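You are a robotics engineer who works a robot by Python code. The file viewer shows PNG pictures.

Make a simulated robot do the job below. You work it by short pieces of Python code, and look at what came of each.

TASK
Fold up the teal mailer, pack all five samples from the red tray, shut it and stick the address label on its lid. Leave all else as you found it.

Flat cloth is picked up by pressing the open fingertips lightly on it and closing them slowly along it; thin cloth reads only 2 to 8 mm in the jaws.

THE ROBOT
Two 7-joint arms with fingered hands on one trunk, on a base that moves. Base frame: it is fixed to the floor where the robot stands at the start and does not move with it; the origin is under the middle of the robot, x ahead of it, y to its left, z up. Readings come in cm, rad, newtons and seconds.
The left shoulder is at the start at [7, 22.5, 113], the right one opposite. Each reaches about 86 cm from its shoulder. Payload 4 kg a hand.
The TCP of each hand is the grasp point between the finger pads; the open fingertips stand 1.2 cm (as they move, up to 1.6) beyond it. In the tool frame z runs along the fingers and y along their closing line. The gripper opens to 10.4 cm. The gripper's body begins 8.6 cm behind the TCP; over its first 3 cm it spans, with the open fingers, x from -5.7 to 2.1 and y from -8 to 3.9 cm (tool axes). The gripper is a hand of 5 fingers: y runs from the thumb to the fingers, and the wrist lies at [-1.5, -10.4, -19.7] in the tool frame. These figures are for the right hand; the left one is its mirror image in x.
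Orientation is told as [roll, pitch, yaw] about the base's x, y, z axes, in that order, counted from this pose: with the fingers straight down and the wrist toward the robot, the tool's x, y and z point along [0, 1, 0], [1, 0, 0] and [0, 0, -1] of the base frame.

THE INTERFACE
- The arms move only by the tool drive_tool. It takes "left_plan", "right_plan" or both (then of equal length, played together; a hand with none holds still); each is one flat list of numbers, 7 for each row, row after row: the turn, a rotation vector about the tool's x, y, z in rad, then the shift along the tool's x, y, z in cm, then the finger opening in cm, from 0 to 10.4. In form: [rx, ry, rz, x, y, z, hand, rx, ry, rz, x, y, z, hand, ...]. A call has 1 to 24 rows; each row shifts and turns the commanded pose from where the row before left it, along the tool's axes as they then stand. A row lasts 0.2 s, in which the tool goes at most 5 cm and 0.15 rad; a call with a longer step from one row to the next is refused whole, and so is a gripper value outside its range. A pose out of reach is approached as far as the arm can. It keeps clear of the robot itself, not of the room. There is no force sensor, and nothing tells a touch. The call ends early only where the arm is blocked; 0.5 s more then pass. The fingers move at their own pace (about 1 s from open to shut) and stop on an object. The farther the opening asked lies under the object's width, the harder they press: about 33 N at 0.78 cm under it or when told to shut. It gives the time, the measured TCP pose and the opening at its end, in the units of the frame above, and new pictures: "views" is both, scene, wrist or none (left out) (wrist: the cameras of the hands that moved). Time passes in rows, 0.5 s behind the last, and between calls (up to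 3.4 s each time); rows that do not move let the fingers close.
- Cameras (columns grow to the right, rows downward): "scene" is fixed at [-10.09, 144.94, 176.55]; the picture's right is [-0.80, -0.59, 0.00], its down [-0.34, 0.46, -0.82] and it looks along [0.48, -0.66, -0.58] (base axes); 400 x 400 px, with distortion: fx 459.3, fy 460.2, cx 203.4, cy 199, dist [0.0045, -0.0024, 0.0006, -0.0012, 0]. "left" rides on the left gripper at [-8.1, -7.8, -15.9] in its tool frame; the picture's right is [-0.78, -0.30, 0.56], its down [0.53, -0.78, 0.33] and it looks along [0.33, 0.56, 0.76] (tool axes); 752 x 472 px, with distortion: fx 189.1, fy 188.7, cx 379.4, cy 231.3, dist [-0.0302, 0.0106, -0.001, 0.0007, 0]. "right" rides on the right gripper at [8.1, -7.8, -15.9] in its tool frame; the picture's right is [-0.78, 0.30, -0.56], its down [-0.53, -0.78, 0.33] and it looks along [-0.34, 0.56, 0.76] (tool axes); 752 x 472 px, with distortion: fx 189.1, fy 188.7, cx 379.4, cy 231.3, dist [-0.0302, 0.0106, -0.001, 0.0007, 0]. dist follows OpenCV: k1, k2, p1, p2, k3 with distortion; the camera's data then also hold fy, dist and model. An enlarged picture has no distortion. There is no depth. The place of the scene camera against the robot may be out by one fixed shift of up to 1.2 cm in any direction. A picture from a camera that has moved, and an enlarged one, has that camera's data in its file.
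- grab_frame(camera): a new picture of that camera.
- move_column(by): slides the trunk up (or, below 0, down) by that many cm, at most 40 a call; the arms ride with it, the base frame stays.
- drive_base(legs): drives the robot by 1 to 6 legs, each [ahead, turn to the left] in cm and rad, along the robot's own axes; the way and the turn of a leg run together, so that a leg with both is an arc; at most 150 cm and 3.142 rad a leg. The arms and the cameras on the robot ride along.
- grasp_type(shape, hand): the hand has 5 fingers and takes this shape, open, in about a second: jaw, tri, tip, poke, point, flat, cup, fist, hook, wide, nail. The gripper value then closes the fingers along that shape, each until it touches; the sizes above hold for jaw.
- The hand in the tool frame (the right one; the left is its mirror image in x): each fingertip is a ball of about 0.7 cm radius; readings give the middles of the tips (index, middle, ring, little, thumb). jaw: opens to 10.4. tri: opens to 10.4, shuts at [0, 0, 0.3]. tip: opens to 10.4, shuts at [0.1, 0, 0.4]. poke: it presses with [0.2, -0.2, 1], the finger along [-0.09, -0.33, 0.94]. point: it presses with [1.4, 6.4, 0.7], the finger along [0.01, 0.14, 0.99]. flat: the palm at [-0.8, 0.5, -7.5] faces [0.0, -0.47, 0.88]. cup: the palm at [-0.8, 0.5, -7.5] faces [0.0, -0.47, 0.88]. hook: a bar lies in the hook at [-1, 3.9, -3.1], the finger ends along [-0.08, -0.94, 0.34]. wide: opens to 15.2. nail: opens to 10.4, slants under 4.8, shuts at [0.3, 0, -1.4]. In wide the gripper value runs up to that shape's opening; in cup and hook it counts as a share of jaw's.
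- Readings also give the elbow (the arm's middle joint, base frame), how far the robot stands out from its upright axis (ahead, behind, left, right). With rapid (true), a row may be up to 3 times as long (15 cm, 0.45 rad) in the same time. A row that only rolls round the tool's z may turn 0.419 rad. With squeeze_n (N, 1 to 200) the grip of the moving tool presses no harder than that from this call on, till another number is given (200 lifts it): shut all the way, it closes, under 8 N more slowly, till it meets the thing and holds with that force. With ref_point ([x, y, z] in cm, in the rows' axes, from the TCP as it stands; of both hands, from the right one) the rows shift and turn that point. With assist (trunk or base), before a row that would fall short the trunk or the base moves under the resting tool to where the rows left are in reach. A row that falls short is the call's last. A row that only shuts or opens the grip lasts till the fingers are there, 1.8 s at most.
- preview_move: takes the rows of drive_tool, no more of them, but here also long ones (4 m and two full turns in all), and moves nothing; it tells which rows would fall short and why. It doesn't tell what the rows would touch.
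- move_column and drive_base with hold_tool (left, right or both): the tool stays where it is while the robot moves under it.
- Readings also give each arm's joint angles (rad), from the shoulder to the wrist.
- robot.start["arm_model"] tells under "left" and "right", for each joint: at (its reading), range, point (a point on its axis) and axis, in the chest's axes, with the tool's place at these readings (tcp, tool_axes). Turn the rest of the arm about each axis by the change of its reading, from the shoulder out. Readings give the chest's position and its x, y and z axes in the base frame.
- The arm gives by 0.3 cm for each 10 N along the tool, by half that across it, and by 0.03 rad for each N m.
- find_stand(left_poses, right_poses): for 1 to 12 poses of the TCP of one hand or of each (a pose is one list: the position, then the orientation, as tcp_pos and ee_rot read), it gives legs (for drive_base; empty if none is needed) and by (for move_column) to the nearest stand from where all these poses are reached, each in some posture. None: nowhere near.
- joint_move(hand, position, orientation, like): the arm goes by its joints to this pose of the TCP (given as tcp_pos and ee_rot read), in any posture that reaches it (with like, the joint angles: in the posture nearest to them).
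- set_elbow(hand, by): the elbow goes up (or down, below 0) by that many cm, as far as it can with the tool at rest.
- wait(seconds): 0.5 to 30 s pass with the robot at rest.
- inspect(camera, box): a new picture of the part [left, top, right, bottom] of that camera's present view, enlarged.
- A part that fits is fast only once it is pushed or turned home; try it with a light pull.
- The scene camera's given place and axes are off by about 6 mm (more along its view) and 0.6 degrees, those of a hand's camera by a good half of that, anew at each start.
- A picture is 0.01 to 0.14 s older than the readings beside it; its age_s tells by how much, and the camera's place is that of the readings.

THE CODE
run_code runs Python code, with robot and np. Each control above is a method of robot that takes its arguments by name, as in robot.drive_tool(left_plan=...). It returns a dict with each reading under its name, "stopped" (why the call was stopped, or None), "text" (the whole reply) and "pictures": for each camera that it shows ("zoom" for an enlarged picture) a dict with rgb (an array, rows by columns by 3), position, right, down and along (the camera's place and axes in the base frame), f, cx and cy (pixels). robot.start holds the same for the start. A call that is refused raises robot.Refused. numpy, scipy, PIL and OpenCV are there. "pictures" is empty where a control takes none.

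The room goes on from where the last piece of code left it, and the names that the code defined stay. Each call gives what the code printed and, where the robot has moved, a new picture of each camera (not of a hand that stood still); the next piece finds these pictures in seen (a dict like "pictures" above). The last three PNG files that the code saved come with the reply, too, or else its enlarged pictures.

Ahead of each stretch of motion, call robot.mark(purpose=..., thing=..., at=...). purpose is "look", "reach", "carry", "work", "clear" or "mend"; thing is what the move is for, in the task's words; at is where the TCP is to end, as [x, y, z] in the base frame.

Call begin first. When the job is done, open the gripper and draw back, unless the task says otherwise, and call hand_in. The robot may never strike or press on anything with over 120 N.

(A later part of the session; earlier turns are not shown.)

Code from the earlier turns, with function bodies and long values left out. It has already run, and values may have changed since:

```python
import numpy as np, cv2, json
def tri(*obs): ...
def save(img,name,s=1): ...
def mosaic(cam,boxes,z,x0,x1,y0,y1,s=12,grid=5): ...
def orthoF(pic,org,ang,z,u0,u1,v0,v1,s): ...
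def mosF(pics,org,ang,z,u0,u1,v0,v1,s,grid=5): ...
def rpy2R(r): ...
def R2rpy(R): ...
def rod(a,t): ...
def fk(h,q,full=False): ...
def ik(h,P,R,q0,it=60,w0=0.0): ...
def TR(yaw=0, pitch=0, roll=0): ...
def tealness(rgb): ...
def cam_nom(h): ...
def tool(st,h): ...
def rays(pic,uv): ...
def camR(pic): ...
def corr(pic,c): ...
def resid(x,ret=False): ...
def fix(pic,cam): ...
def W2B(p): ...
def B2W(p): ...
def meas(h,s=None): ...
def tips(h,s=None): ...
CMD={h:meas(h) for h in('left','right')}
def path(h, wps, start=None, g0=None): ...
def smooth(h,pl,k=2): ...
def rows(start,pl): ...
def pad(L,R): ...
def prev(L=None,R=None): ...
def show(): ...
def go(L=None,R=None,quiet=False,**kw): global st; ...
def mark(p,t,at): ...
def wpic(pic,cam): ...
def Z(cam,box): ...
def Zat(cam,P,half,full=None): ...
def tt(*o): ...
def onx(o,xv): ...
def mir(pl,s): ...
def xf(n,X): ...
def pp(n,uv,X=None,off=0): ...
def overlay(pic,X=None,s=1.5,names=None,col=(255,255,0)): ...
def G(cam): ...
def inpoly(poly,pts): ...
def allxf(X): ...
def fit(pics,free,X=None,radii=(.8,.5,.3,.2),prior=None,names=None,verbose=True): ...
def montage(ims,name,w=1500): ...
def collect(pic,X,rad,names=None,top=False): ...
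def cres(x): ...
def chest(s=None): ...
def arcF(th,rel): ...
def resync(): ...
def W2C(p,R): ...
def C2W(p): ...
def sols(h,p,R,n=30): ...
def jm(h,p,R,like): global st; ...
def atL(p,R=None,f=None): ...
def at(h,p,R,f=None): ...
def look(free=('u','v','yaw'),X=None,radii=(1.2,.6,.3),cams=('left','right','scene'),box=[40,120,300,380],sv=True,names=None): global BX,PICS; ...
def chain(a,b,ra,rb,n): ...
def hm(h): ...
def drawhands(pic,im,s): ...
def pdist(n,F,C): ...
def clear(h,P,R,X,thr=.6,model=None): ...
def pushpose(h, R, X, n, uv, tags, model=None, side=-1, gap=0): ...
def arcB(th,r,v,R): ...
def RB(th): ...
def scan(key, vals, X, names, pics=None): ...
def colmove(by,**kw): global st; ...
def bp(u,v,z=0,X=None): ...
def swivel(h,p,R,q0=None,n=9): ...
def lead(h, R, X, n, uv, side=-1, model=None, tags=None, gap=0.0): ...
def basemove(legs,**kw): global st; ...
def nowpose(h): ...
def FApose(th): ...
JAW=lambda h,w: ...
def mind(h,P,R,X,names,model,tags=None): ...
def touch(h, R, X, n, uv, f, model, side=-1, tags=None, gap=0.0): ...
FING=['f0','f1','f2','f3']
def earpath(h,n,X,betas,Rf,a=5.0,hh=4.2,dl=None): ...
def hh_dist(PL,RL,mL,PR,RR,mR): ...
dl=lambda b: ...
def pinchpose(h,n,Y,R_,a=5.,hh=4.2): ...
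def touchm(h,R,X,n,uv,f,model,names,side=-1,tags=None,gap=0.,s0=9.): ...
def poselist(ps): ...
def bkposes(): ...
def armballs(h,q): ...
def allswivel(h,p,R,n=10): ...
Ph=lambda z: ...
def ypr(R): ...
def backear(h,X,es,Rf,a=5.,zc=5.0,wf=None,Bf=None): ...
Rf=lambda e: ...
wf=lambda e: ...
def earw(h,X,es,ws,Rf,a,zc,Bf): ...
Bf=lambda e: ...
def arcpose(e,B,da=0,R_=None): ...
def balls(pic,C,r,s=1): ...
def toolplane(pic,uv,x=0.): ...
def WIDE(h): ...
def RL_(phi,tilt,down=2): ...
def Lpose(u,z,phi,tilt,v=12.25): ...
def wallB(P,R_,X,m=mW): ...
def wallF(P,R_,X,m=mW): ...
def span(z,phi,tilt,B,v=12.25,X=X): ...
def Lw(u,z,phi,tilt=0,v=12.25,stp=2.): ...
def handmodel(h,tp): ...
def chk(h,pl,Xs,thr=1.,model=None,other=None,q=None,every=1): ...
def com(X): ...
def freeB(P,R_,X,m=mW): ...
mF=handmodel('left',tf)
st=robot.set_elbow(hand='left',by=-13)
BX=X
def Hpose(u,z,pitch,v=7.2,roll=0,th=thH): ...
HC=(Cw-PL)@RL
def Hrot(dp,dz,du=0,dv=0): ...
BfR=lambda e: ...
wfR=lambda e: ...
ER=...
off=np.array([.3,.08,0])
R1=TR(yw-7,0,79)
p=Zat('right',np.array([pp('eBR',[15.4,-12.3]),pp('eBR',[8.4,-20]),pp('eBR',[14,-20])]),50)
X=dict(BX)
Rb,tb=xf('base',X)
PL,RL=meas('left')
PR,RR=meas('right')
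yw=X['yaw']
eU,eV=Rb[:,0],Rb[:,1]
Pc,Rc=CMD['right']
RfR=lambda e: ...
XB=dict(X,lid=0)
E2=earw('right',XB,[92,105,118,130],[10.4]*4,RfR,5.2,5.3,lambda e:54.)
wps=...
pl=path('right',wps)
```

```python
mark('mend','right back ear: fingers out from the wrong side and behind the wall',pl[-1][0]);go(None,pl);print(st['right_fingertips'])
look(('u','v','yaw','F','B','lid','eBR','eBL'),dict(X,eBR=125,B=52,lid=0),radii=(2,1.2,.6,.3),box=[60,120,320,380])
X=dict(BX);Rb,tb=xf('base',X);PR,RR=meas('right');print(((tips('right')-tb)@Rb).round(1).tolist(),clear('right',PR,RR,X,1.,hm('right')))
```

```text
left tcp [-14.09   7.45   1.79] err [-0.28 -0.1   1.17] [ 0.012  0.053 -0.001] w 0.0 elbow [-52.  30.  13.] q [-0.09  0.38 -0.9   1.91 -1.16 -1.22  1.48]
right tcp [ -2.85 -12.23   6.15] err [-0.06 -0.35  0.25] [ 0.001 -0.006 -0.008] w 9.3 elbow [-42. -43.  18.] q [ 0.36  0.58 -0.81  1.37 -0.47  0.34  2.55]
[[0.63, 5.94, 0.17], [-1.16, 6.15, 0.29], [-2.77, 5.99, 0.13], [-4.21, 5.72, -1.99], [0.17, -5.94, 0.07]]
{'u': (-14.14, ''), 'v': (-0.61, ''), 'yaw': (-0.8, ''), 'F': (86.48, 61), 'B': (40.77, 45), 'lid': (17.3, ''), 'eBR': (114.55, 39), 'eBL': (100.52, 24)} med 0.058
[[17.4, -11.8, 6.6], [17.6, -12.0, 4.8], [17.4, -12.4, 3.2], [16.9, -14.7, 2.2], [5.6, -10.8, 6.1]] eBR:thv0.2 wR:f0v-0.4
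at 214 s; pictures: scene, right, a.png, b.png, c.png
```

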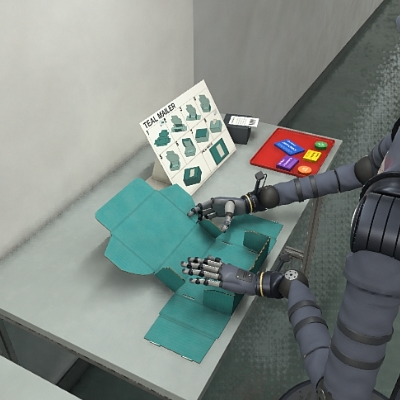

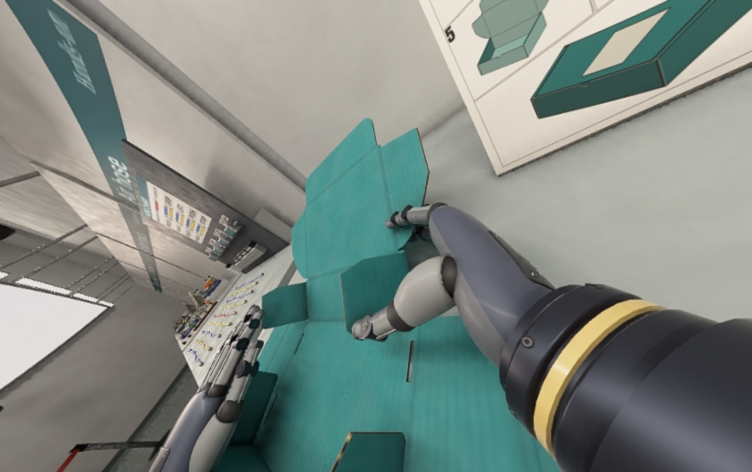

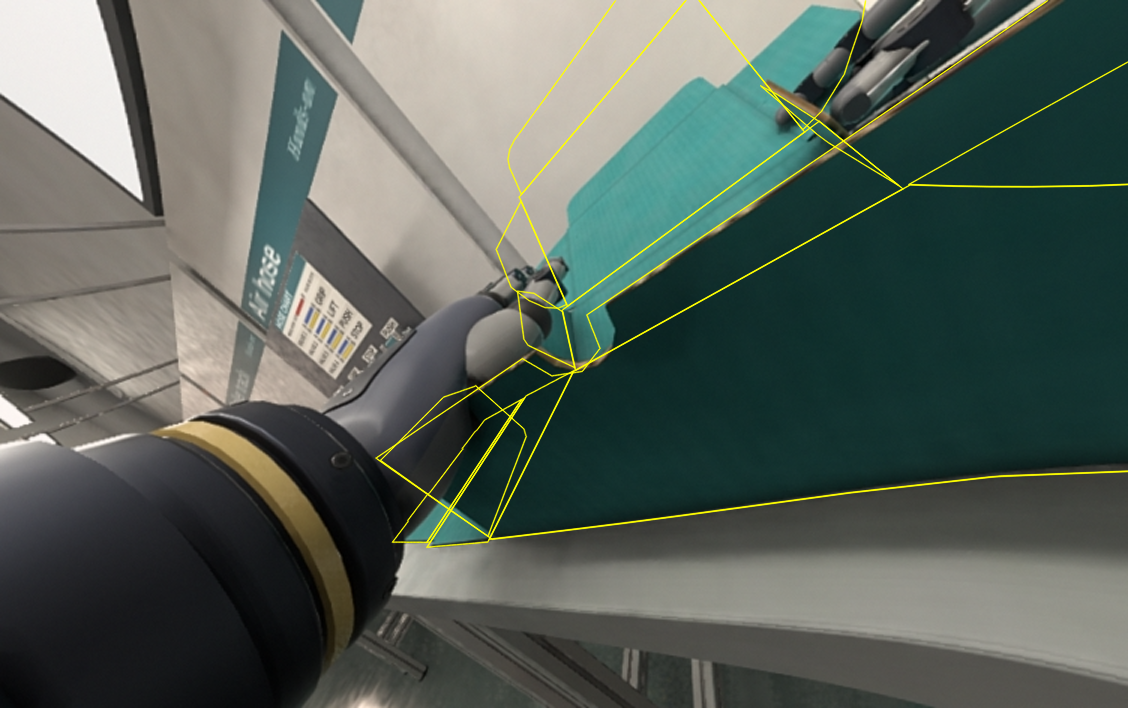

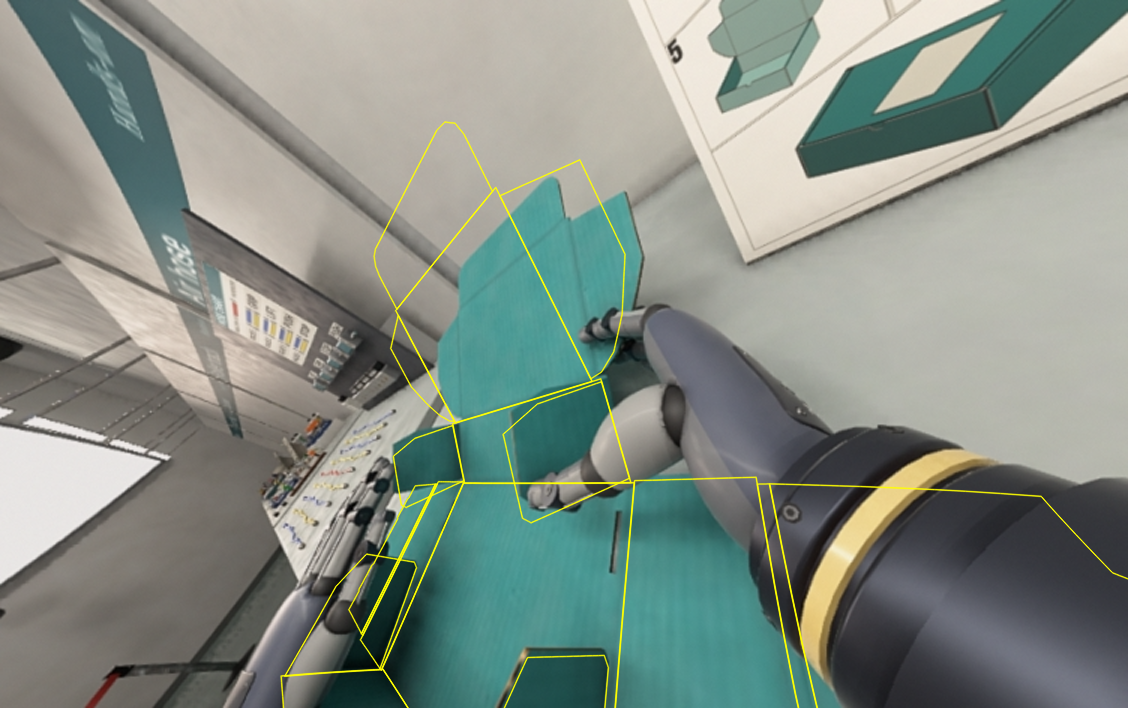

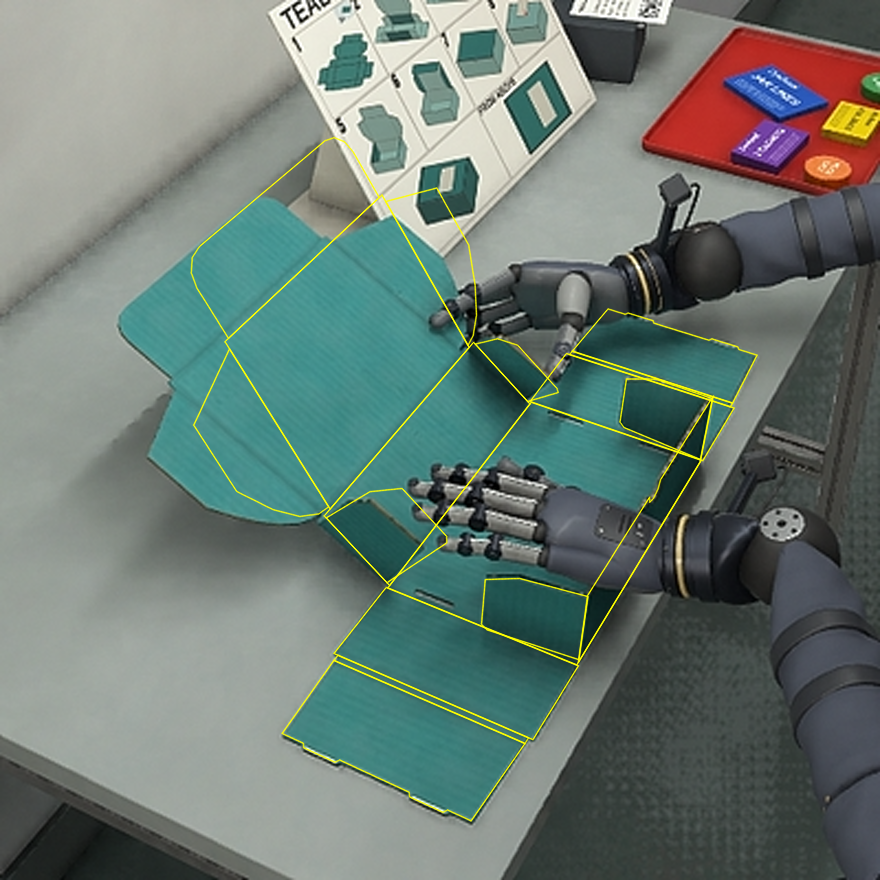

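```python
Pc,Rc=CMD['right'];eU,eV=Rb[:,0],Rb[:,1]
pl=path('right',[(Pc-eV*3.-eU*.3,None,10.4,1.),(Pc-eV*8.-eU*.3+[0,0,.3],None,10.4,1.8)])
mark('mend','right hand out from the wing',pl[-1][0]);go(None,pl)
look(('u','v','yaw','F','B','lid','eBR','eBL','wR','eFR'),dict(X,eBR=74,B=44,lid=-2,eBL=86),radii=(2,1.2,.6,.3),box=[60,120,320,380])
X=dict(BX);Rb,tb=xf('base',X);PR,RR=meas('right');PL,RL=meas('left')
print(((PL+RL@HC-tb)@Rb).round(2),((tips('left')-tb)@Rb).round(1).tolist())
```

```text
left tcp [-14.25   7.49   1.87] err [-0.43 -0.06  1.25] [ 0.012  0.051 -0.001] w 0.0 elbow [-52.  30.  13.] q [-0.09  0.38 -0.9   1.9  -1.16 -1.22  1.48]
right tcp [ -3.02 -19.77   6.25] err [0.17 0.11 0.05] [-0.002 -0.006  0.001] w 9.83 elbow [-43. -46.  20.] q [ 0.35  0.7  -0.76  1.31 -0.4   0.5   2.55]
{'u': (-14.1, ''), 'v': (-0.49, ''), 'yaw': (-0.65, ''), 'F': (85.33, 58), 'B': (36.31, 47), 'lid': (-1.2, 7), 'eBR': (73.2, 43), 'eBL': (85.44, 50), 'wR': (1.09, 71), 'eFR': (89.18, 34)} med 0.042
[-8.98  6.9   7.5 ] [[5.9, 8.0, 9.6], [6.3, 10.5, 9.9], [4.9, 12.2, 9.7], [2.1, 14.0, 9.4], [2.1, 4.2, 8.8]]
at 217 s; pictures: scene, right, a.png, b.png, c.png
```

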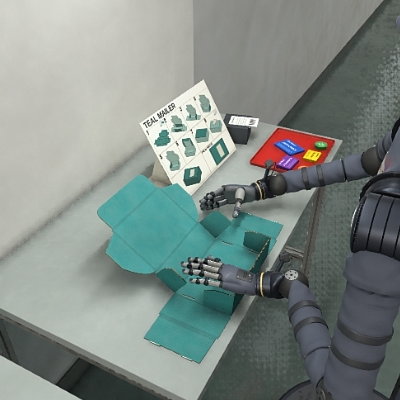

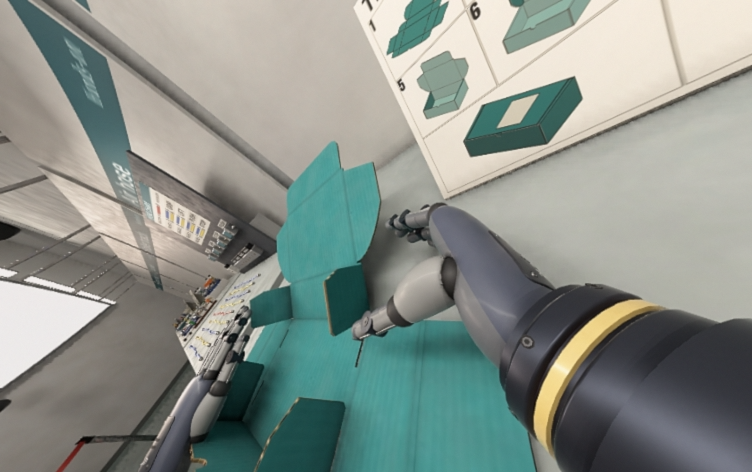

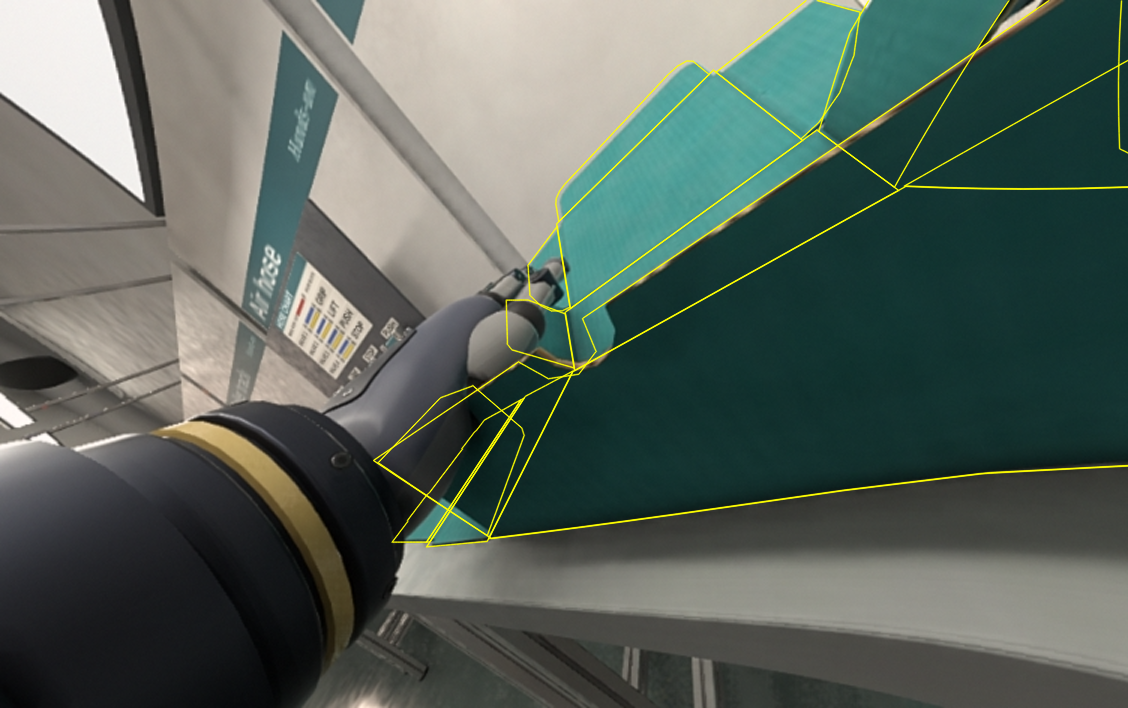

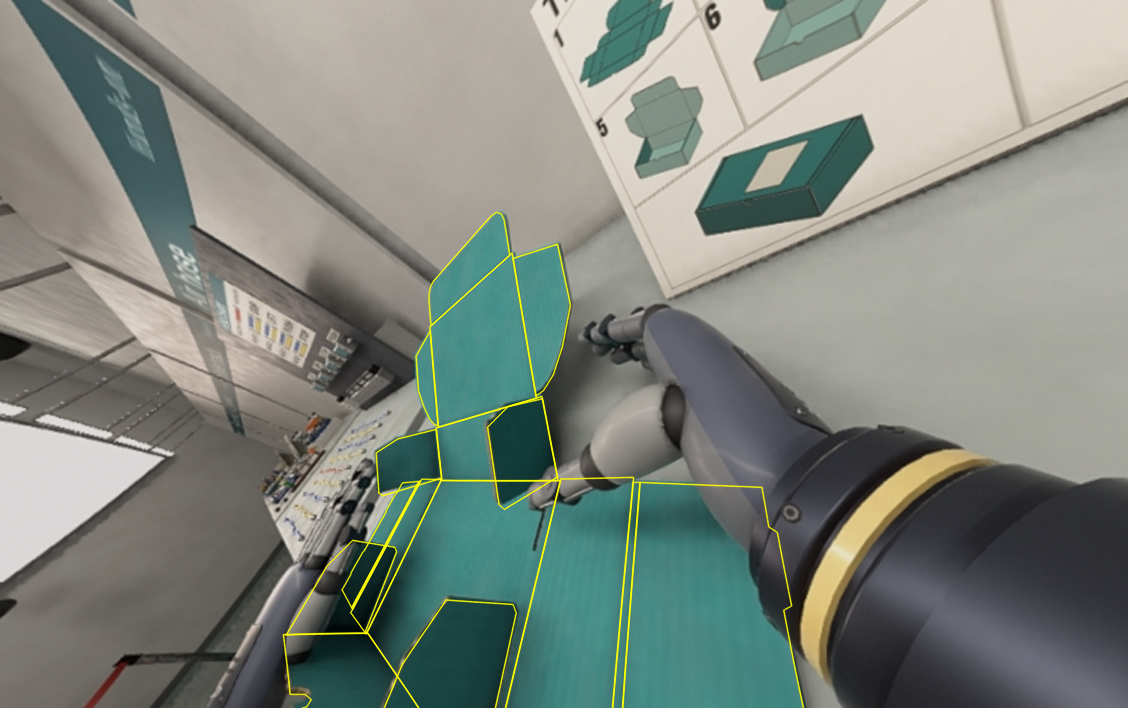

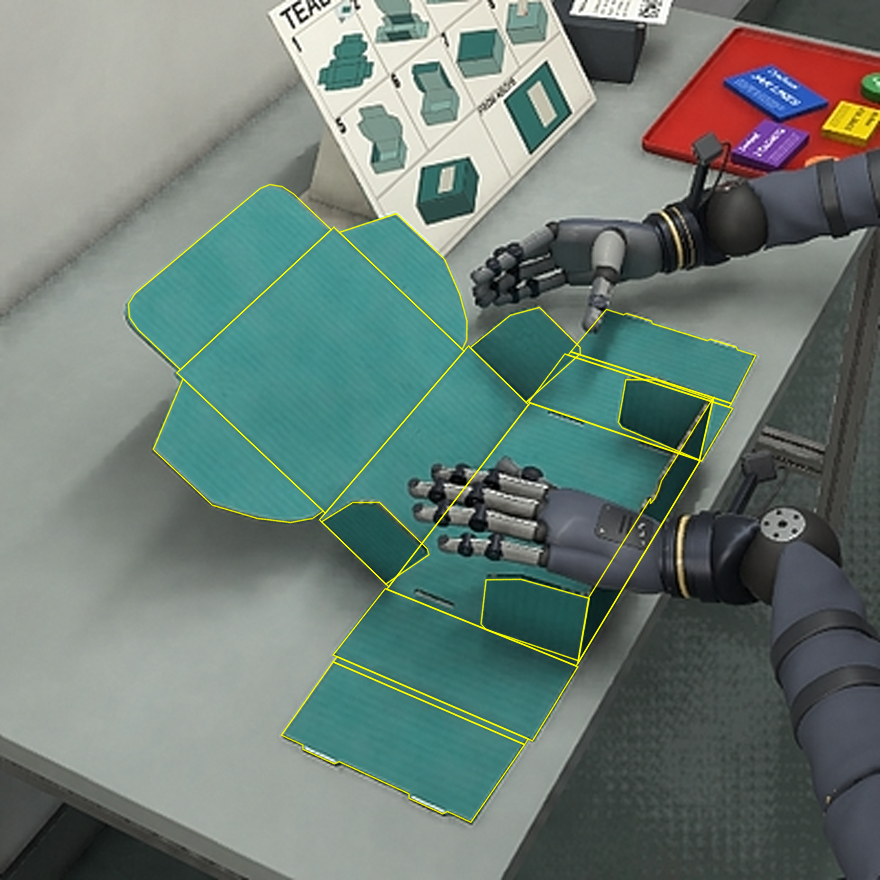

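```python
yw=X['yaw'];eU,eV=Rb[:,0],Rb[:,1];mJ=JAW('right',10.4);fI=np.array([.62,5.9,.36])
Rw=TR(yw+0,0,82)
WL=[]
for B in (36.3,48,60,72,82):
    Y=dict(X,B=B,lid=0,wR=0);P=touch('right',Rw,Y,'wR',[23.2,-15.4],fI,mJ,tags=FING);WL.append((P,Y))
    print(B,P.round(1),clear('right',P,Rw,Y,1.5,mJ))
Pin=WL[0][0]+[.8,0,-1.8];Pin[2]=max(Pin[2],5.6);print(Pin,clear('right',Pin,Rw,X,2,mJ))
RfR=lambda e:TR(yw+np.interp(e,[70,100],[4,10]),0,79)
XB=dict(X,B=65,lid=0,wR=0)
E2=earw('right',XB,[73,88,102],[10.4]*3,RfR,5.6,5.4,lambda e:65.)
for P,R_,Y,w in E2: print(Y['eBR'],P.round(1),clear('right',P,R_,Y,1.5,JAW('right',w)),((np.array([[.62,5.9,.36],[0,-5.97,.25]])@R_.T+P-tb)@Rb).round(1).tolist())
Ppre=E2[0][0]-eV*2.2+[0,0,.4]
wps=[(Pin-eV*4.5,Rw,10.4,3),(Pin,Rw,10.4,2.3)]+[(P,Rw,10.4,2.2) for P,Y in WL[1:]]+[(WL[2][0]+[1,-4,-.5],Rw,10.4,2),(Ppre,E2[0][1],10.4,3)]
pl=path('right',wps);plo=[(P+off*.5,R_,w) for P,R_,w in pl]
Xs=[X]*4+[dict(X,B=b,lid=0,wR=0) for b in np.r_[np.linspace(36,82,len(pl)-4-6),78,70,65,65,65,65]]
chk('right',pl,Xs,1.);r=prev(None,plo)
CARD=np.array([[11.8+t*.45,v,t] for t in np.arange(0,26,2.) for v in np.arange(-65,-23,2.)])
def carddist(h,pl,m=None): return min((np.linalg.norm(((m or JAW(h,w))[0]@R_.T+P)[:,None]-CARD[None],axis=2)-(m or JAW(h,w))[1][:,None]).min() for P,R_,w in pl).round(1)
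print('card',carddist('right',pl))
```

```text
36.3 [  1.3 -16.5   7. ] eBR:thv0.9 wR:f0v0.0
48 [ -0.4 -16.5   9.4] eBR:thv0.5 wR:f0v0.0
60 [ -2.7 -16.5  11.6] wR:f0v0.0
72 [ -5.3 -16.4  13.3] wR:f0v0.0
82 [ -7.9 -16.4  14.3] wR:f0v0.0
[  2.069 -16.504   5.6  ] eBR:thv1.3 wR:f0v1.5 table:palm 0.8
73 [ -3.3 -15.3   5.5] eBR:thv0.0 table:f3 0.9 [[16.8, -13.7, 5.9], [5.0, -14.9, 5.3]]
88 [ -3.8 -13.5   5.6] eBR:thv0.0 table:f3 1.0 [[16.2, -11.7, 6.0], [4.5, -13.5, 5.4]]
102 [ -3.9 -11.9   5.7] eBR:thv0.0 table:f3 1.1 [[16.0, -9.8, 6.1], [4.4, -12.1, 5.5]]
0 [ -0.6 -20.4   5.9] 10.4  | th-th 22.6 [ 0.46  0.64 -0.8   1.12 -0.41  0.65  2.57] 0.0
1 [  2.  -21.    5.6] 10.4 table:palm 0.8 | th-th 24.1 [ 0.58  0.55 -0.83  0.88 -0.43  0.81  2.57] 0.0
2 [  2.  -18.8   5.6] 10.4 table:palm 0.8 | th-th 22.0 [ 0.58  0.53 -0.84  0.92 -0.43  0.76  2.57] 0.0
3 [  2.1 -16.5   5.6] 10.4 table:palm 0.8 | th-th 20.0 [ 0.57  0.51 -0.85  0.95 -0.44  0.71  2.57] 0.0
4 [  1.2 -16.5   6.9] 10.4 eBR:thv0.9 wR:f0v-0.0 | th-th 19.5 [ 0.55  0.56 -0.85  1.06 -0.44  0.66  2.61] 0.0
5 [  0.4 -16.5   8.2] 10.4 eBR:thv0.5 wR:f0v-0.3 | th-th 19.1 [ 0.53  0.6  -0.86  1.15 -0.44  0.61  2.64] 0.0
6 [ -0.4 -16.5   9.4] 10.4 eBR:thv0.3 wR:f0v-0.5 | th-th 18.9 [ 0.52  0.65 -0.86  1.24 -0.44  0.56  2.66] 0.0
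7 [ -1.5 -16.5  10.5] 10.4 eBR:thv0.7 wR:f0v-0.8 | th-th 18.7 [ 0.5   0.69 -0.86  1.33 -0.44  0.52  2.68] 0.0
8 [ -2.7 -16.5  11.6] 10.4 wR:f0v-0.8 | th-th 18.5 [ 0.48  0.74 -0.86  1.41 -0.44  0.48  2.7 ] 0.0
9 [ -4.  -16.4  12.5] 10.4 wR:f0^-0.8 | th-th 18.5 [ 0.45  0.78 -0.86  1.49 -0.43  0.45  2.71] 0.0
10 [ -5.3 -16.4  13.3] 10.4 wR:f0v-0.8 | th-th 18.6 [ 0.42  0.82 -0.85  1.56 -0.43  0.41  2.72] 0.0
11 [ -6.6 -16.4  13.8] 10.4 wR:f0^-0.7 | th-cam 17.6 [ 0.39  0.85 -0.84  1.62 -0.42  0.39  2.72] 0.0
12 [ -7.9 -16.4  14.3] 10.4 wR:f1v-0.7 | th-cam 16.7 [ 0.35  0.87 -0.82  1.68 -0.41  0.36  2.71] 0.0
13 [ -6.6 -17.2  13.6] 10.4 wR:f0v0.5 | th-cam 18.0 [ 0.38  0.85 -0.82  1.61 -0.41  0.41  2.71] 0.0
14 [ -5.4 -18.   13. ] 10.4  | th-cam 19.4 [ 0.4   0.83 -0.82  1.54 -0.41  0.46  2.71] 0.0
15 [ -4.1 -18.8  12.4] 10.4  | th-cam 20.7 [ 0.43  0.81 -0.83  1.46 -0.42  0.5   2.7 ] 0.0
16 [ -2.9 -19.6  11.7] 10.4  | th-th 21.7 [ 0.46  0.78 -0.83  1.38 -0.42  0.55  2.7 ] 0.0
17 [ -1.7 -20.5  11.1] 10.4  | th-th 22.6 [ 0.49  0.75 -0.83  1.3  -0.42  0.6   2.69] 0.0
18 [ -2.2 -19.5   9.4] 10.4  | th-th 21.6 [ 0.49  0.72 -0.85  1.26 -0.44  0.63  2.66] 0.0
19 [ -2.8 -18.5   7.6] 10.4  | th-th 20.7 [ 0.49  0.69 -0.86  1.22 -0.45  0.65  2.63] 0.0
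20 [ -3.3 -17.5   5.9] 10.4  | th-th 20.0 [ 0.49  0.66 -0.88  1.18 -0.47  0.67  2.61] 0.0
n 21 k 1 every row is in reach
right fingertips at the last pose, as now bent (base frame): [[59.5, 55.5, 92.4], [59.5, 55.3, 90.8], [59.8, 54.7, 89.1], [60.0, 52.4, 88.0], [48.1, 52.6, 91.7]]
card 3.9
at 217 s; pictures: scene
```

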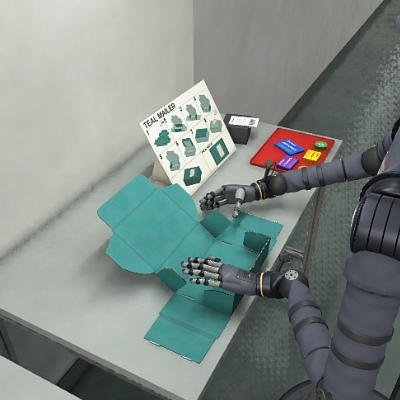

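```python
plL=path('left',[(*Hrot(2.5,0),0,1,2)])
mark('mend','back wall of the mailer, raised again by its wing',plo[-1][0]);go(plL,plo)
look(('u','v','yaw','F','B','lid','eBR','eBL','wR'),dict(X,B=63,lid=0),radii=(2,1.2,.6,.3),box=[60,120,320,380])
```

```text
left tcp [-14.05   7.57   2.07] err [-0.46 -0.03  1.05] [0.008 0.049 0.003] w 0.0 elbow [-52.  30.  13.] q [-0.09  0.38 -0.91  1.89 -1.22 -1.22  1.52]
right tcp [ -3.07 -17.3    6.09] err [0.12 0.11 0.18] [-0.002 -0.007  0.001] w 9.83 elbow [-39. -45.  21.] q [ 0.5   0.66 -0.9   1.18 -0.44  0.66  2.58]
{'u': (-14.14, ''), 'v': (-0.62, ''), 'yaw': (-0.66, ''), 'F': (85.09, 73), 'B': (59.07, 48), 'lid': (0.52, 8), 'eBR': (73.63, 58), 'eBL': (84.67, 58), 'wR': (0.84, 61)} med 0.026
at 222 s; pictures: scene, right, left, a.png, b.png, c.png
```

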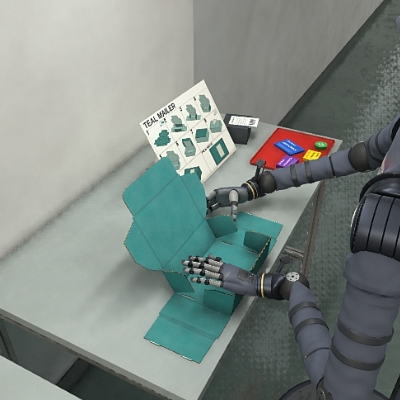

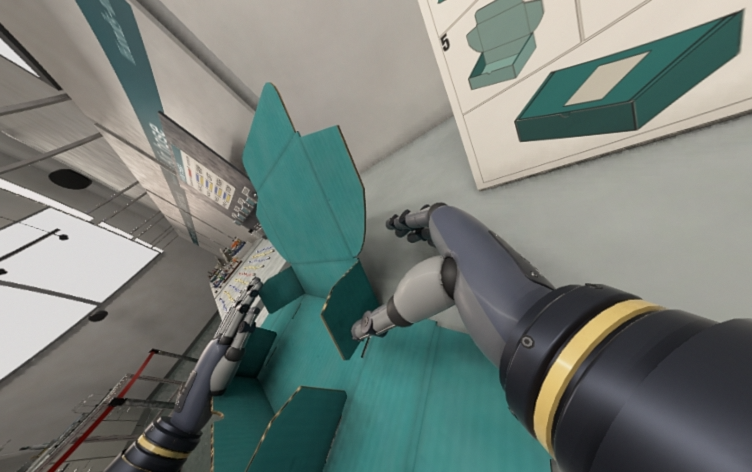

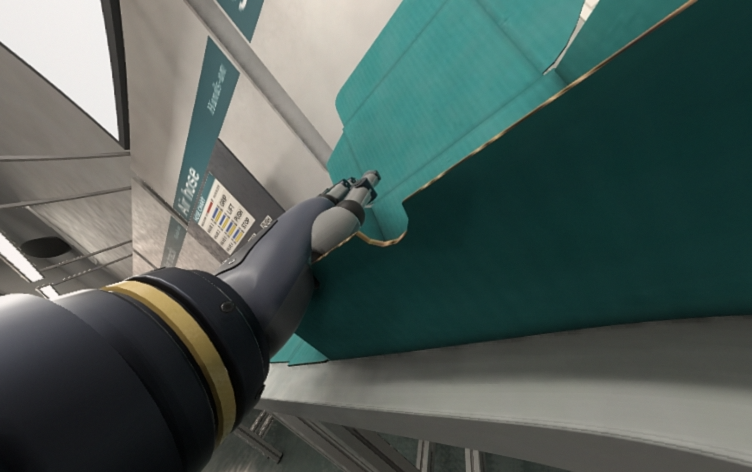

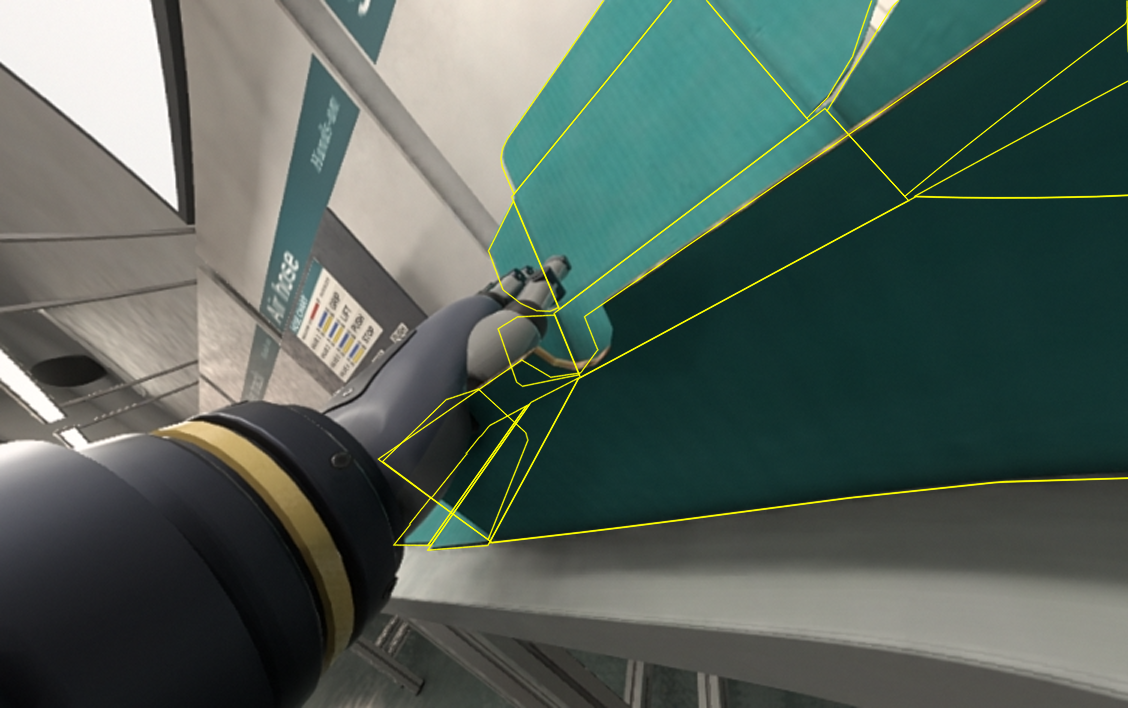

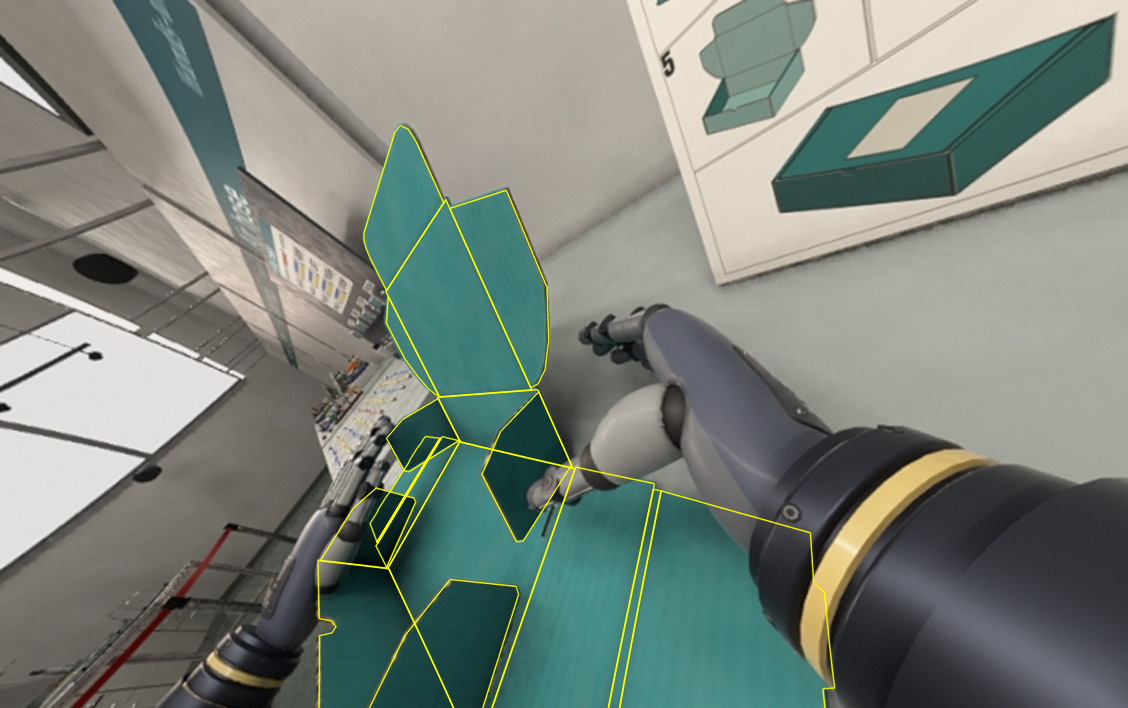

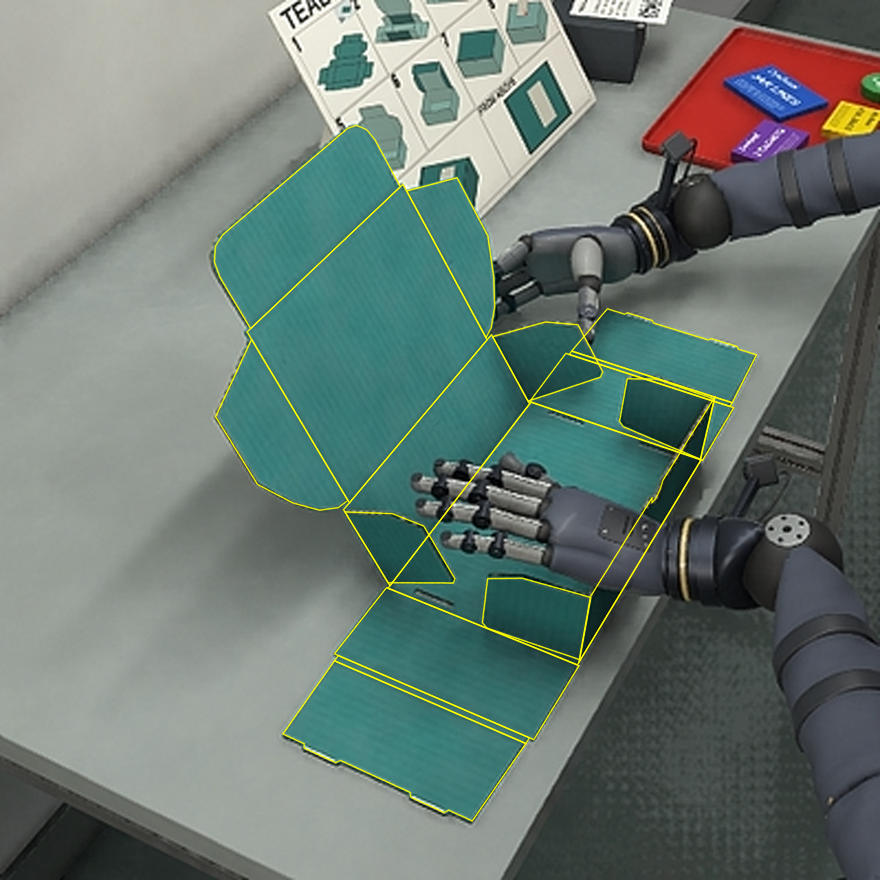

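```python
X=dict(BX);XB=dict(X,lid=0,wR=0);Rb,tb=xf('base',X)
RfR=lambda e:TR(yw+np.interp(e,[70,100],[5,10]),0,79)
E2=earw('right',XB,[74,90,105],[10.4]*3,RfR,5.5,5.4,lambda e:60.)
for P,R_,Y,w in E2: print(Y['eBR'],P.round(1),clear('right',P,R_,dict(Y,B=56),1.8,JAW('right',w)),((np.array([[.62,5.9,.36],[0,-5.97,.25]])@R_.T+P-tb)@Rb).round(1).tolist())
pl=path('right',[(P+[-.15,0,-.1],R_,10.4,1.1) for P,R_,Y,w in E2]);print(carddist('right',pl))
mark('work','right back ear of the mailer',pl[-1][0]);go(None,pl);print(st['right_fingertips'])
look(('u','v','yaw','F','B','lid','eBR','wR'),dict(X,eBR=103),radii=(2,1.2,.6,.3),box=[60,120,320,380])
X=dict(BX);Rb,tb=xf('base',X);PR,RR=meas('right');print(((tips('right')-tb)@Rb).round(1).tolist(),clear('right',PR,RR,X,2.,hm('right')))
```

```text
74 [ -3.  -15.2   5.5] eBR:thv-0.0 table:f3 0.9 [[17.2, -13.4, 5.8], [5.4, -14.8, 5.3]]
90 [ -3.5 -13.4   5.6] eBR:thv0.0 wR:f0v1.3 table:f3 1.0 [[16.6, -11.3, 6.0], [4.9, -13.3, 5.4]]
105 [ -3.5 -11.7   5.8] eBR:thv0.1 wR:f0v0.7 table:f3 1.1 [[16.5, -9.5, 6.1], [4.9, -11.8, 5.5]]
9.7
left tcp [-14.04   7.58   2.08] err [-0.45 -0.02  1.06] [0.008 0.051 0.003] w 0.0 elbow [-52.  30.  13.] q [-0.09  0.38 -0.91  1.89 -1.22 -1.22  1.52]
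right tcp [ -3.79 -11.66   5.76] err [-0.15  0.09  0.1 ] [ 0.005 -0.005  0.003] w 10.33 elbow [-37. -43.  20.] q [ 0.56  0.57 -0.98  1.15 -0.48  0.67  2.6 ]
[[0.6, 5.84, 0.31], [-0.98, 5.8, 0.42], [-2.77, 5.99, 0.13], [-4.21, 5.72, -1.99], [-0.08, -5.98, 0.14]]
{'u': (-14.15, ''), 'v': (-0.56, ''), 'yaw': (-0.64, ''), 'F': (84.82, 70), 'B': (59.46, 41), 'lid': (-0.61, 7), 'eBR': (102.38, 55), 'wR': (1.36, 70)} med 0.023
[[16.2, -9.5, 6.1], [16.2, -9.7, 4.6], [16.5, -10.3, 2.9], [16.6, -12.7, 1.8], [4.6, -11.9, 5.4]] eBR:thv-0.1 wR:f0v1.2 table:f3 1.2
at 224 s; pictures: scene, right, a.png, b.png, c.png
```

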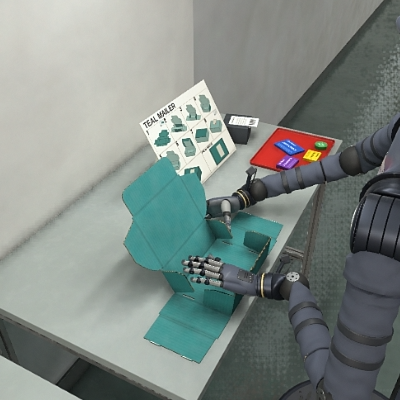

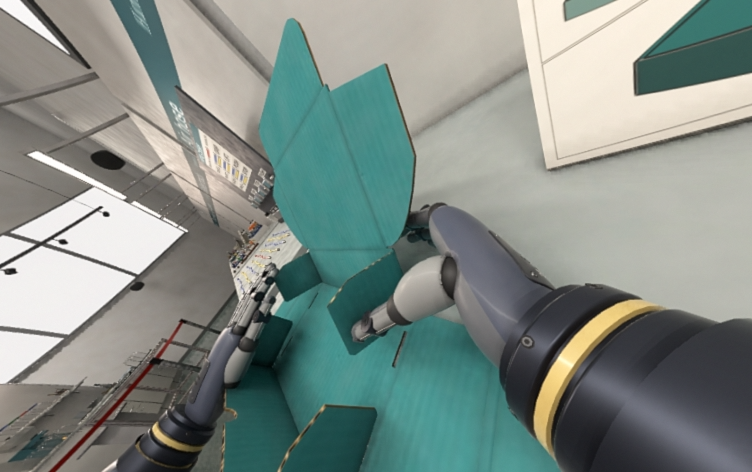

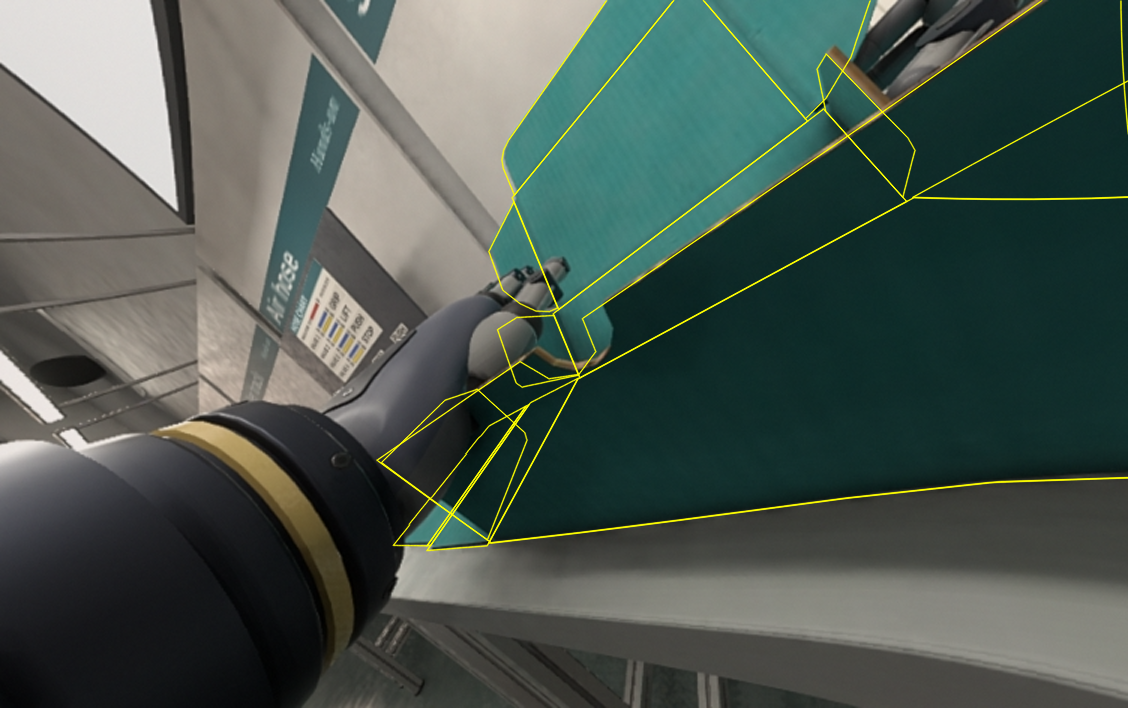

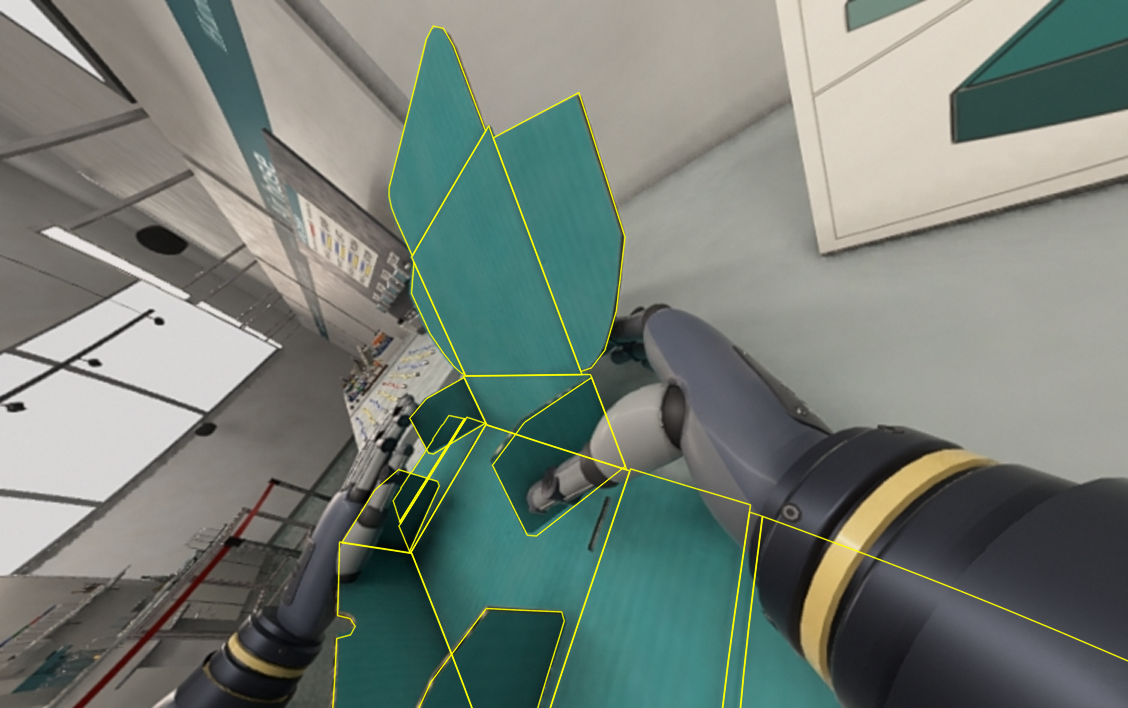

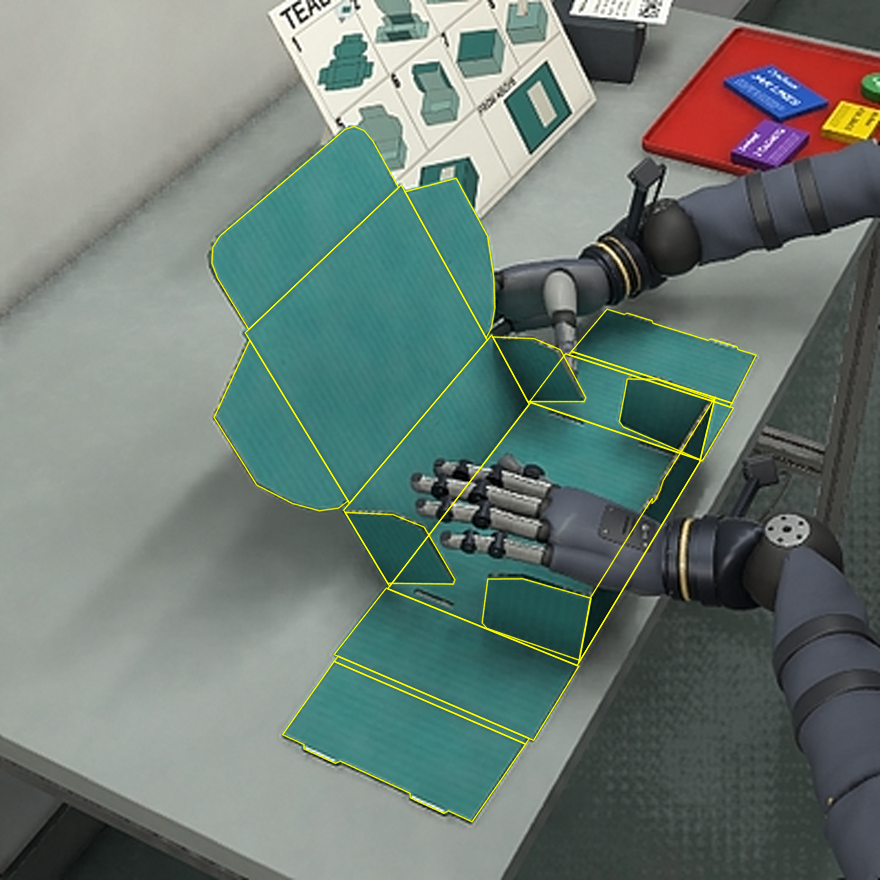

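```python
XB=dict(X,lid=0,wR=0)
RfR=lambda e:TR(yw+np.interp(e,[105,125,155],[10,6,0]),0,79)
E3=earw('right',XB,[115],[8.],RfR,5.2,5.4,lambda e:60.)+backear('right',XB,[126,140,154],RfR,a=4.7,zc=5.4,wf=lambda e:0.,Bf=lambda e:np.interp(e,[126,154],[63,74]))
for P,R_,Y,w in E3: print(Y['eBR'],P.round(1),round(w,1),clear('right',P,R_,Y,1.,JAW('right',w)),((np.array([[.62,w/2+.7,.36],[0,-w/2-.77,.25]])@R_.T+P-tb)@Rb).round(1).tolist())
pl=path('right',[(P+[.1,0,-.1],R_,w,1.1,2) for P,R_,Y,w in E3])
mark('work','right back ear of the mailer',pl[-1][0]);go(None,pl);print(st['right_fingertips'])
look(('u','v','yaw','F','B','lid','eBR','wR'),dict(X,eBR=155,B=73),radii=(2,1.2,.6,.3),box=[60,120,320,380])
X=dict(BX);Rb,tb=xf('base',X);PR,RR=meas('right');print(((tips('right')-tb)@Rb).round(1).tolist(),clear('right',PR,RR,X,1.,hm('right')))
p=Zat('right',np.array([pp('eBR',[15.4,-12.3]),pp('eBR',[8.4,-20]),pp('eBR',[14,-20])]),50);save(overlay(p,s=1.3),'a.png')
```

```text
115 [ -4.1 -11.2   5.8] 8.0 eBR:thv0.0 wR:f0v0.8 [[14.8, -9.4, 6.2], [5.4, -11.0, 5.6]]
126 [ -5.  -10.9   5.9] 4.9 B:f0v0.0 lid:f0v0.0 eBR:thv0.0 wR:f0v0.3 [[12.3, -9.4, 6.3], [6.1, -10.3, 5.7]]
140 [ -5.3 -10.    5.9] 3.9 B:f0v0.0 lid:f0v0.2 eBR:thv0.0 wR:f0v0.5 [[11.6, -8.8, 6.3], [6.3, -9.3, 5.7]]
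154 [-5.4 -9.3  5.9] 2.7 B:f0v0.0 lid:f0v0.4 eBR:thv0.0 wR:f0v0.6 [[10.9, -8.2, 6.2], [6.7, -8.4, 5.6]]
left tcp [-14.05   7.56   2.08] err [-0.45 -0.04  1.06] [ 0.006  0.047 -0.   ] w 0.0 elbow [-52.  30.  13.] q [-0.09  0.38 -0.91  1.89 -1.22 -1.22  1.52]
right tcp [-5.33 -9.47  5.69] err [-0.01 -0.13 -0.08] [ 0.001 -0.005  0.005] w 2.4 elbow [-41. -44.  19.] q [ 0.41  0.6  -0.92  1.39 -0.46  0.36  2.55]
[[0.6, 2.59, 0.44], [-1.13, 2.79, 0.5], [-2.64, 3.8, 0.1], [-4.3, 4.11, -1.18], [0.16, -1.01, 0.24]]
{'u': (-14.15, ''), 'v': (-0.47, ''), 'yaw': (-0.68, ''), 'F': (84.67, 64), 'B': (70.08, 40), 'lid': (-0.98, 7), 'eBR': (157.78, 63), 'wR': (1.14, 55)} med 0.057
[[11.5, -8.3, 6.0], [11.7, -8.6, 4.3], [12.7, -9.3, 2.9], [13.1, -10.8, 1.5], [7.9, -8.6, 5.6]] B:f0v0.3 lid:f0v0.5 eBR:thv-0.4 wR:f0v0.4 table:f3 0.9
at 226 s; pictures: scene, right, b.png, c.png, a.png
```

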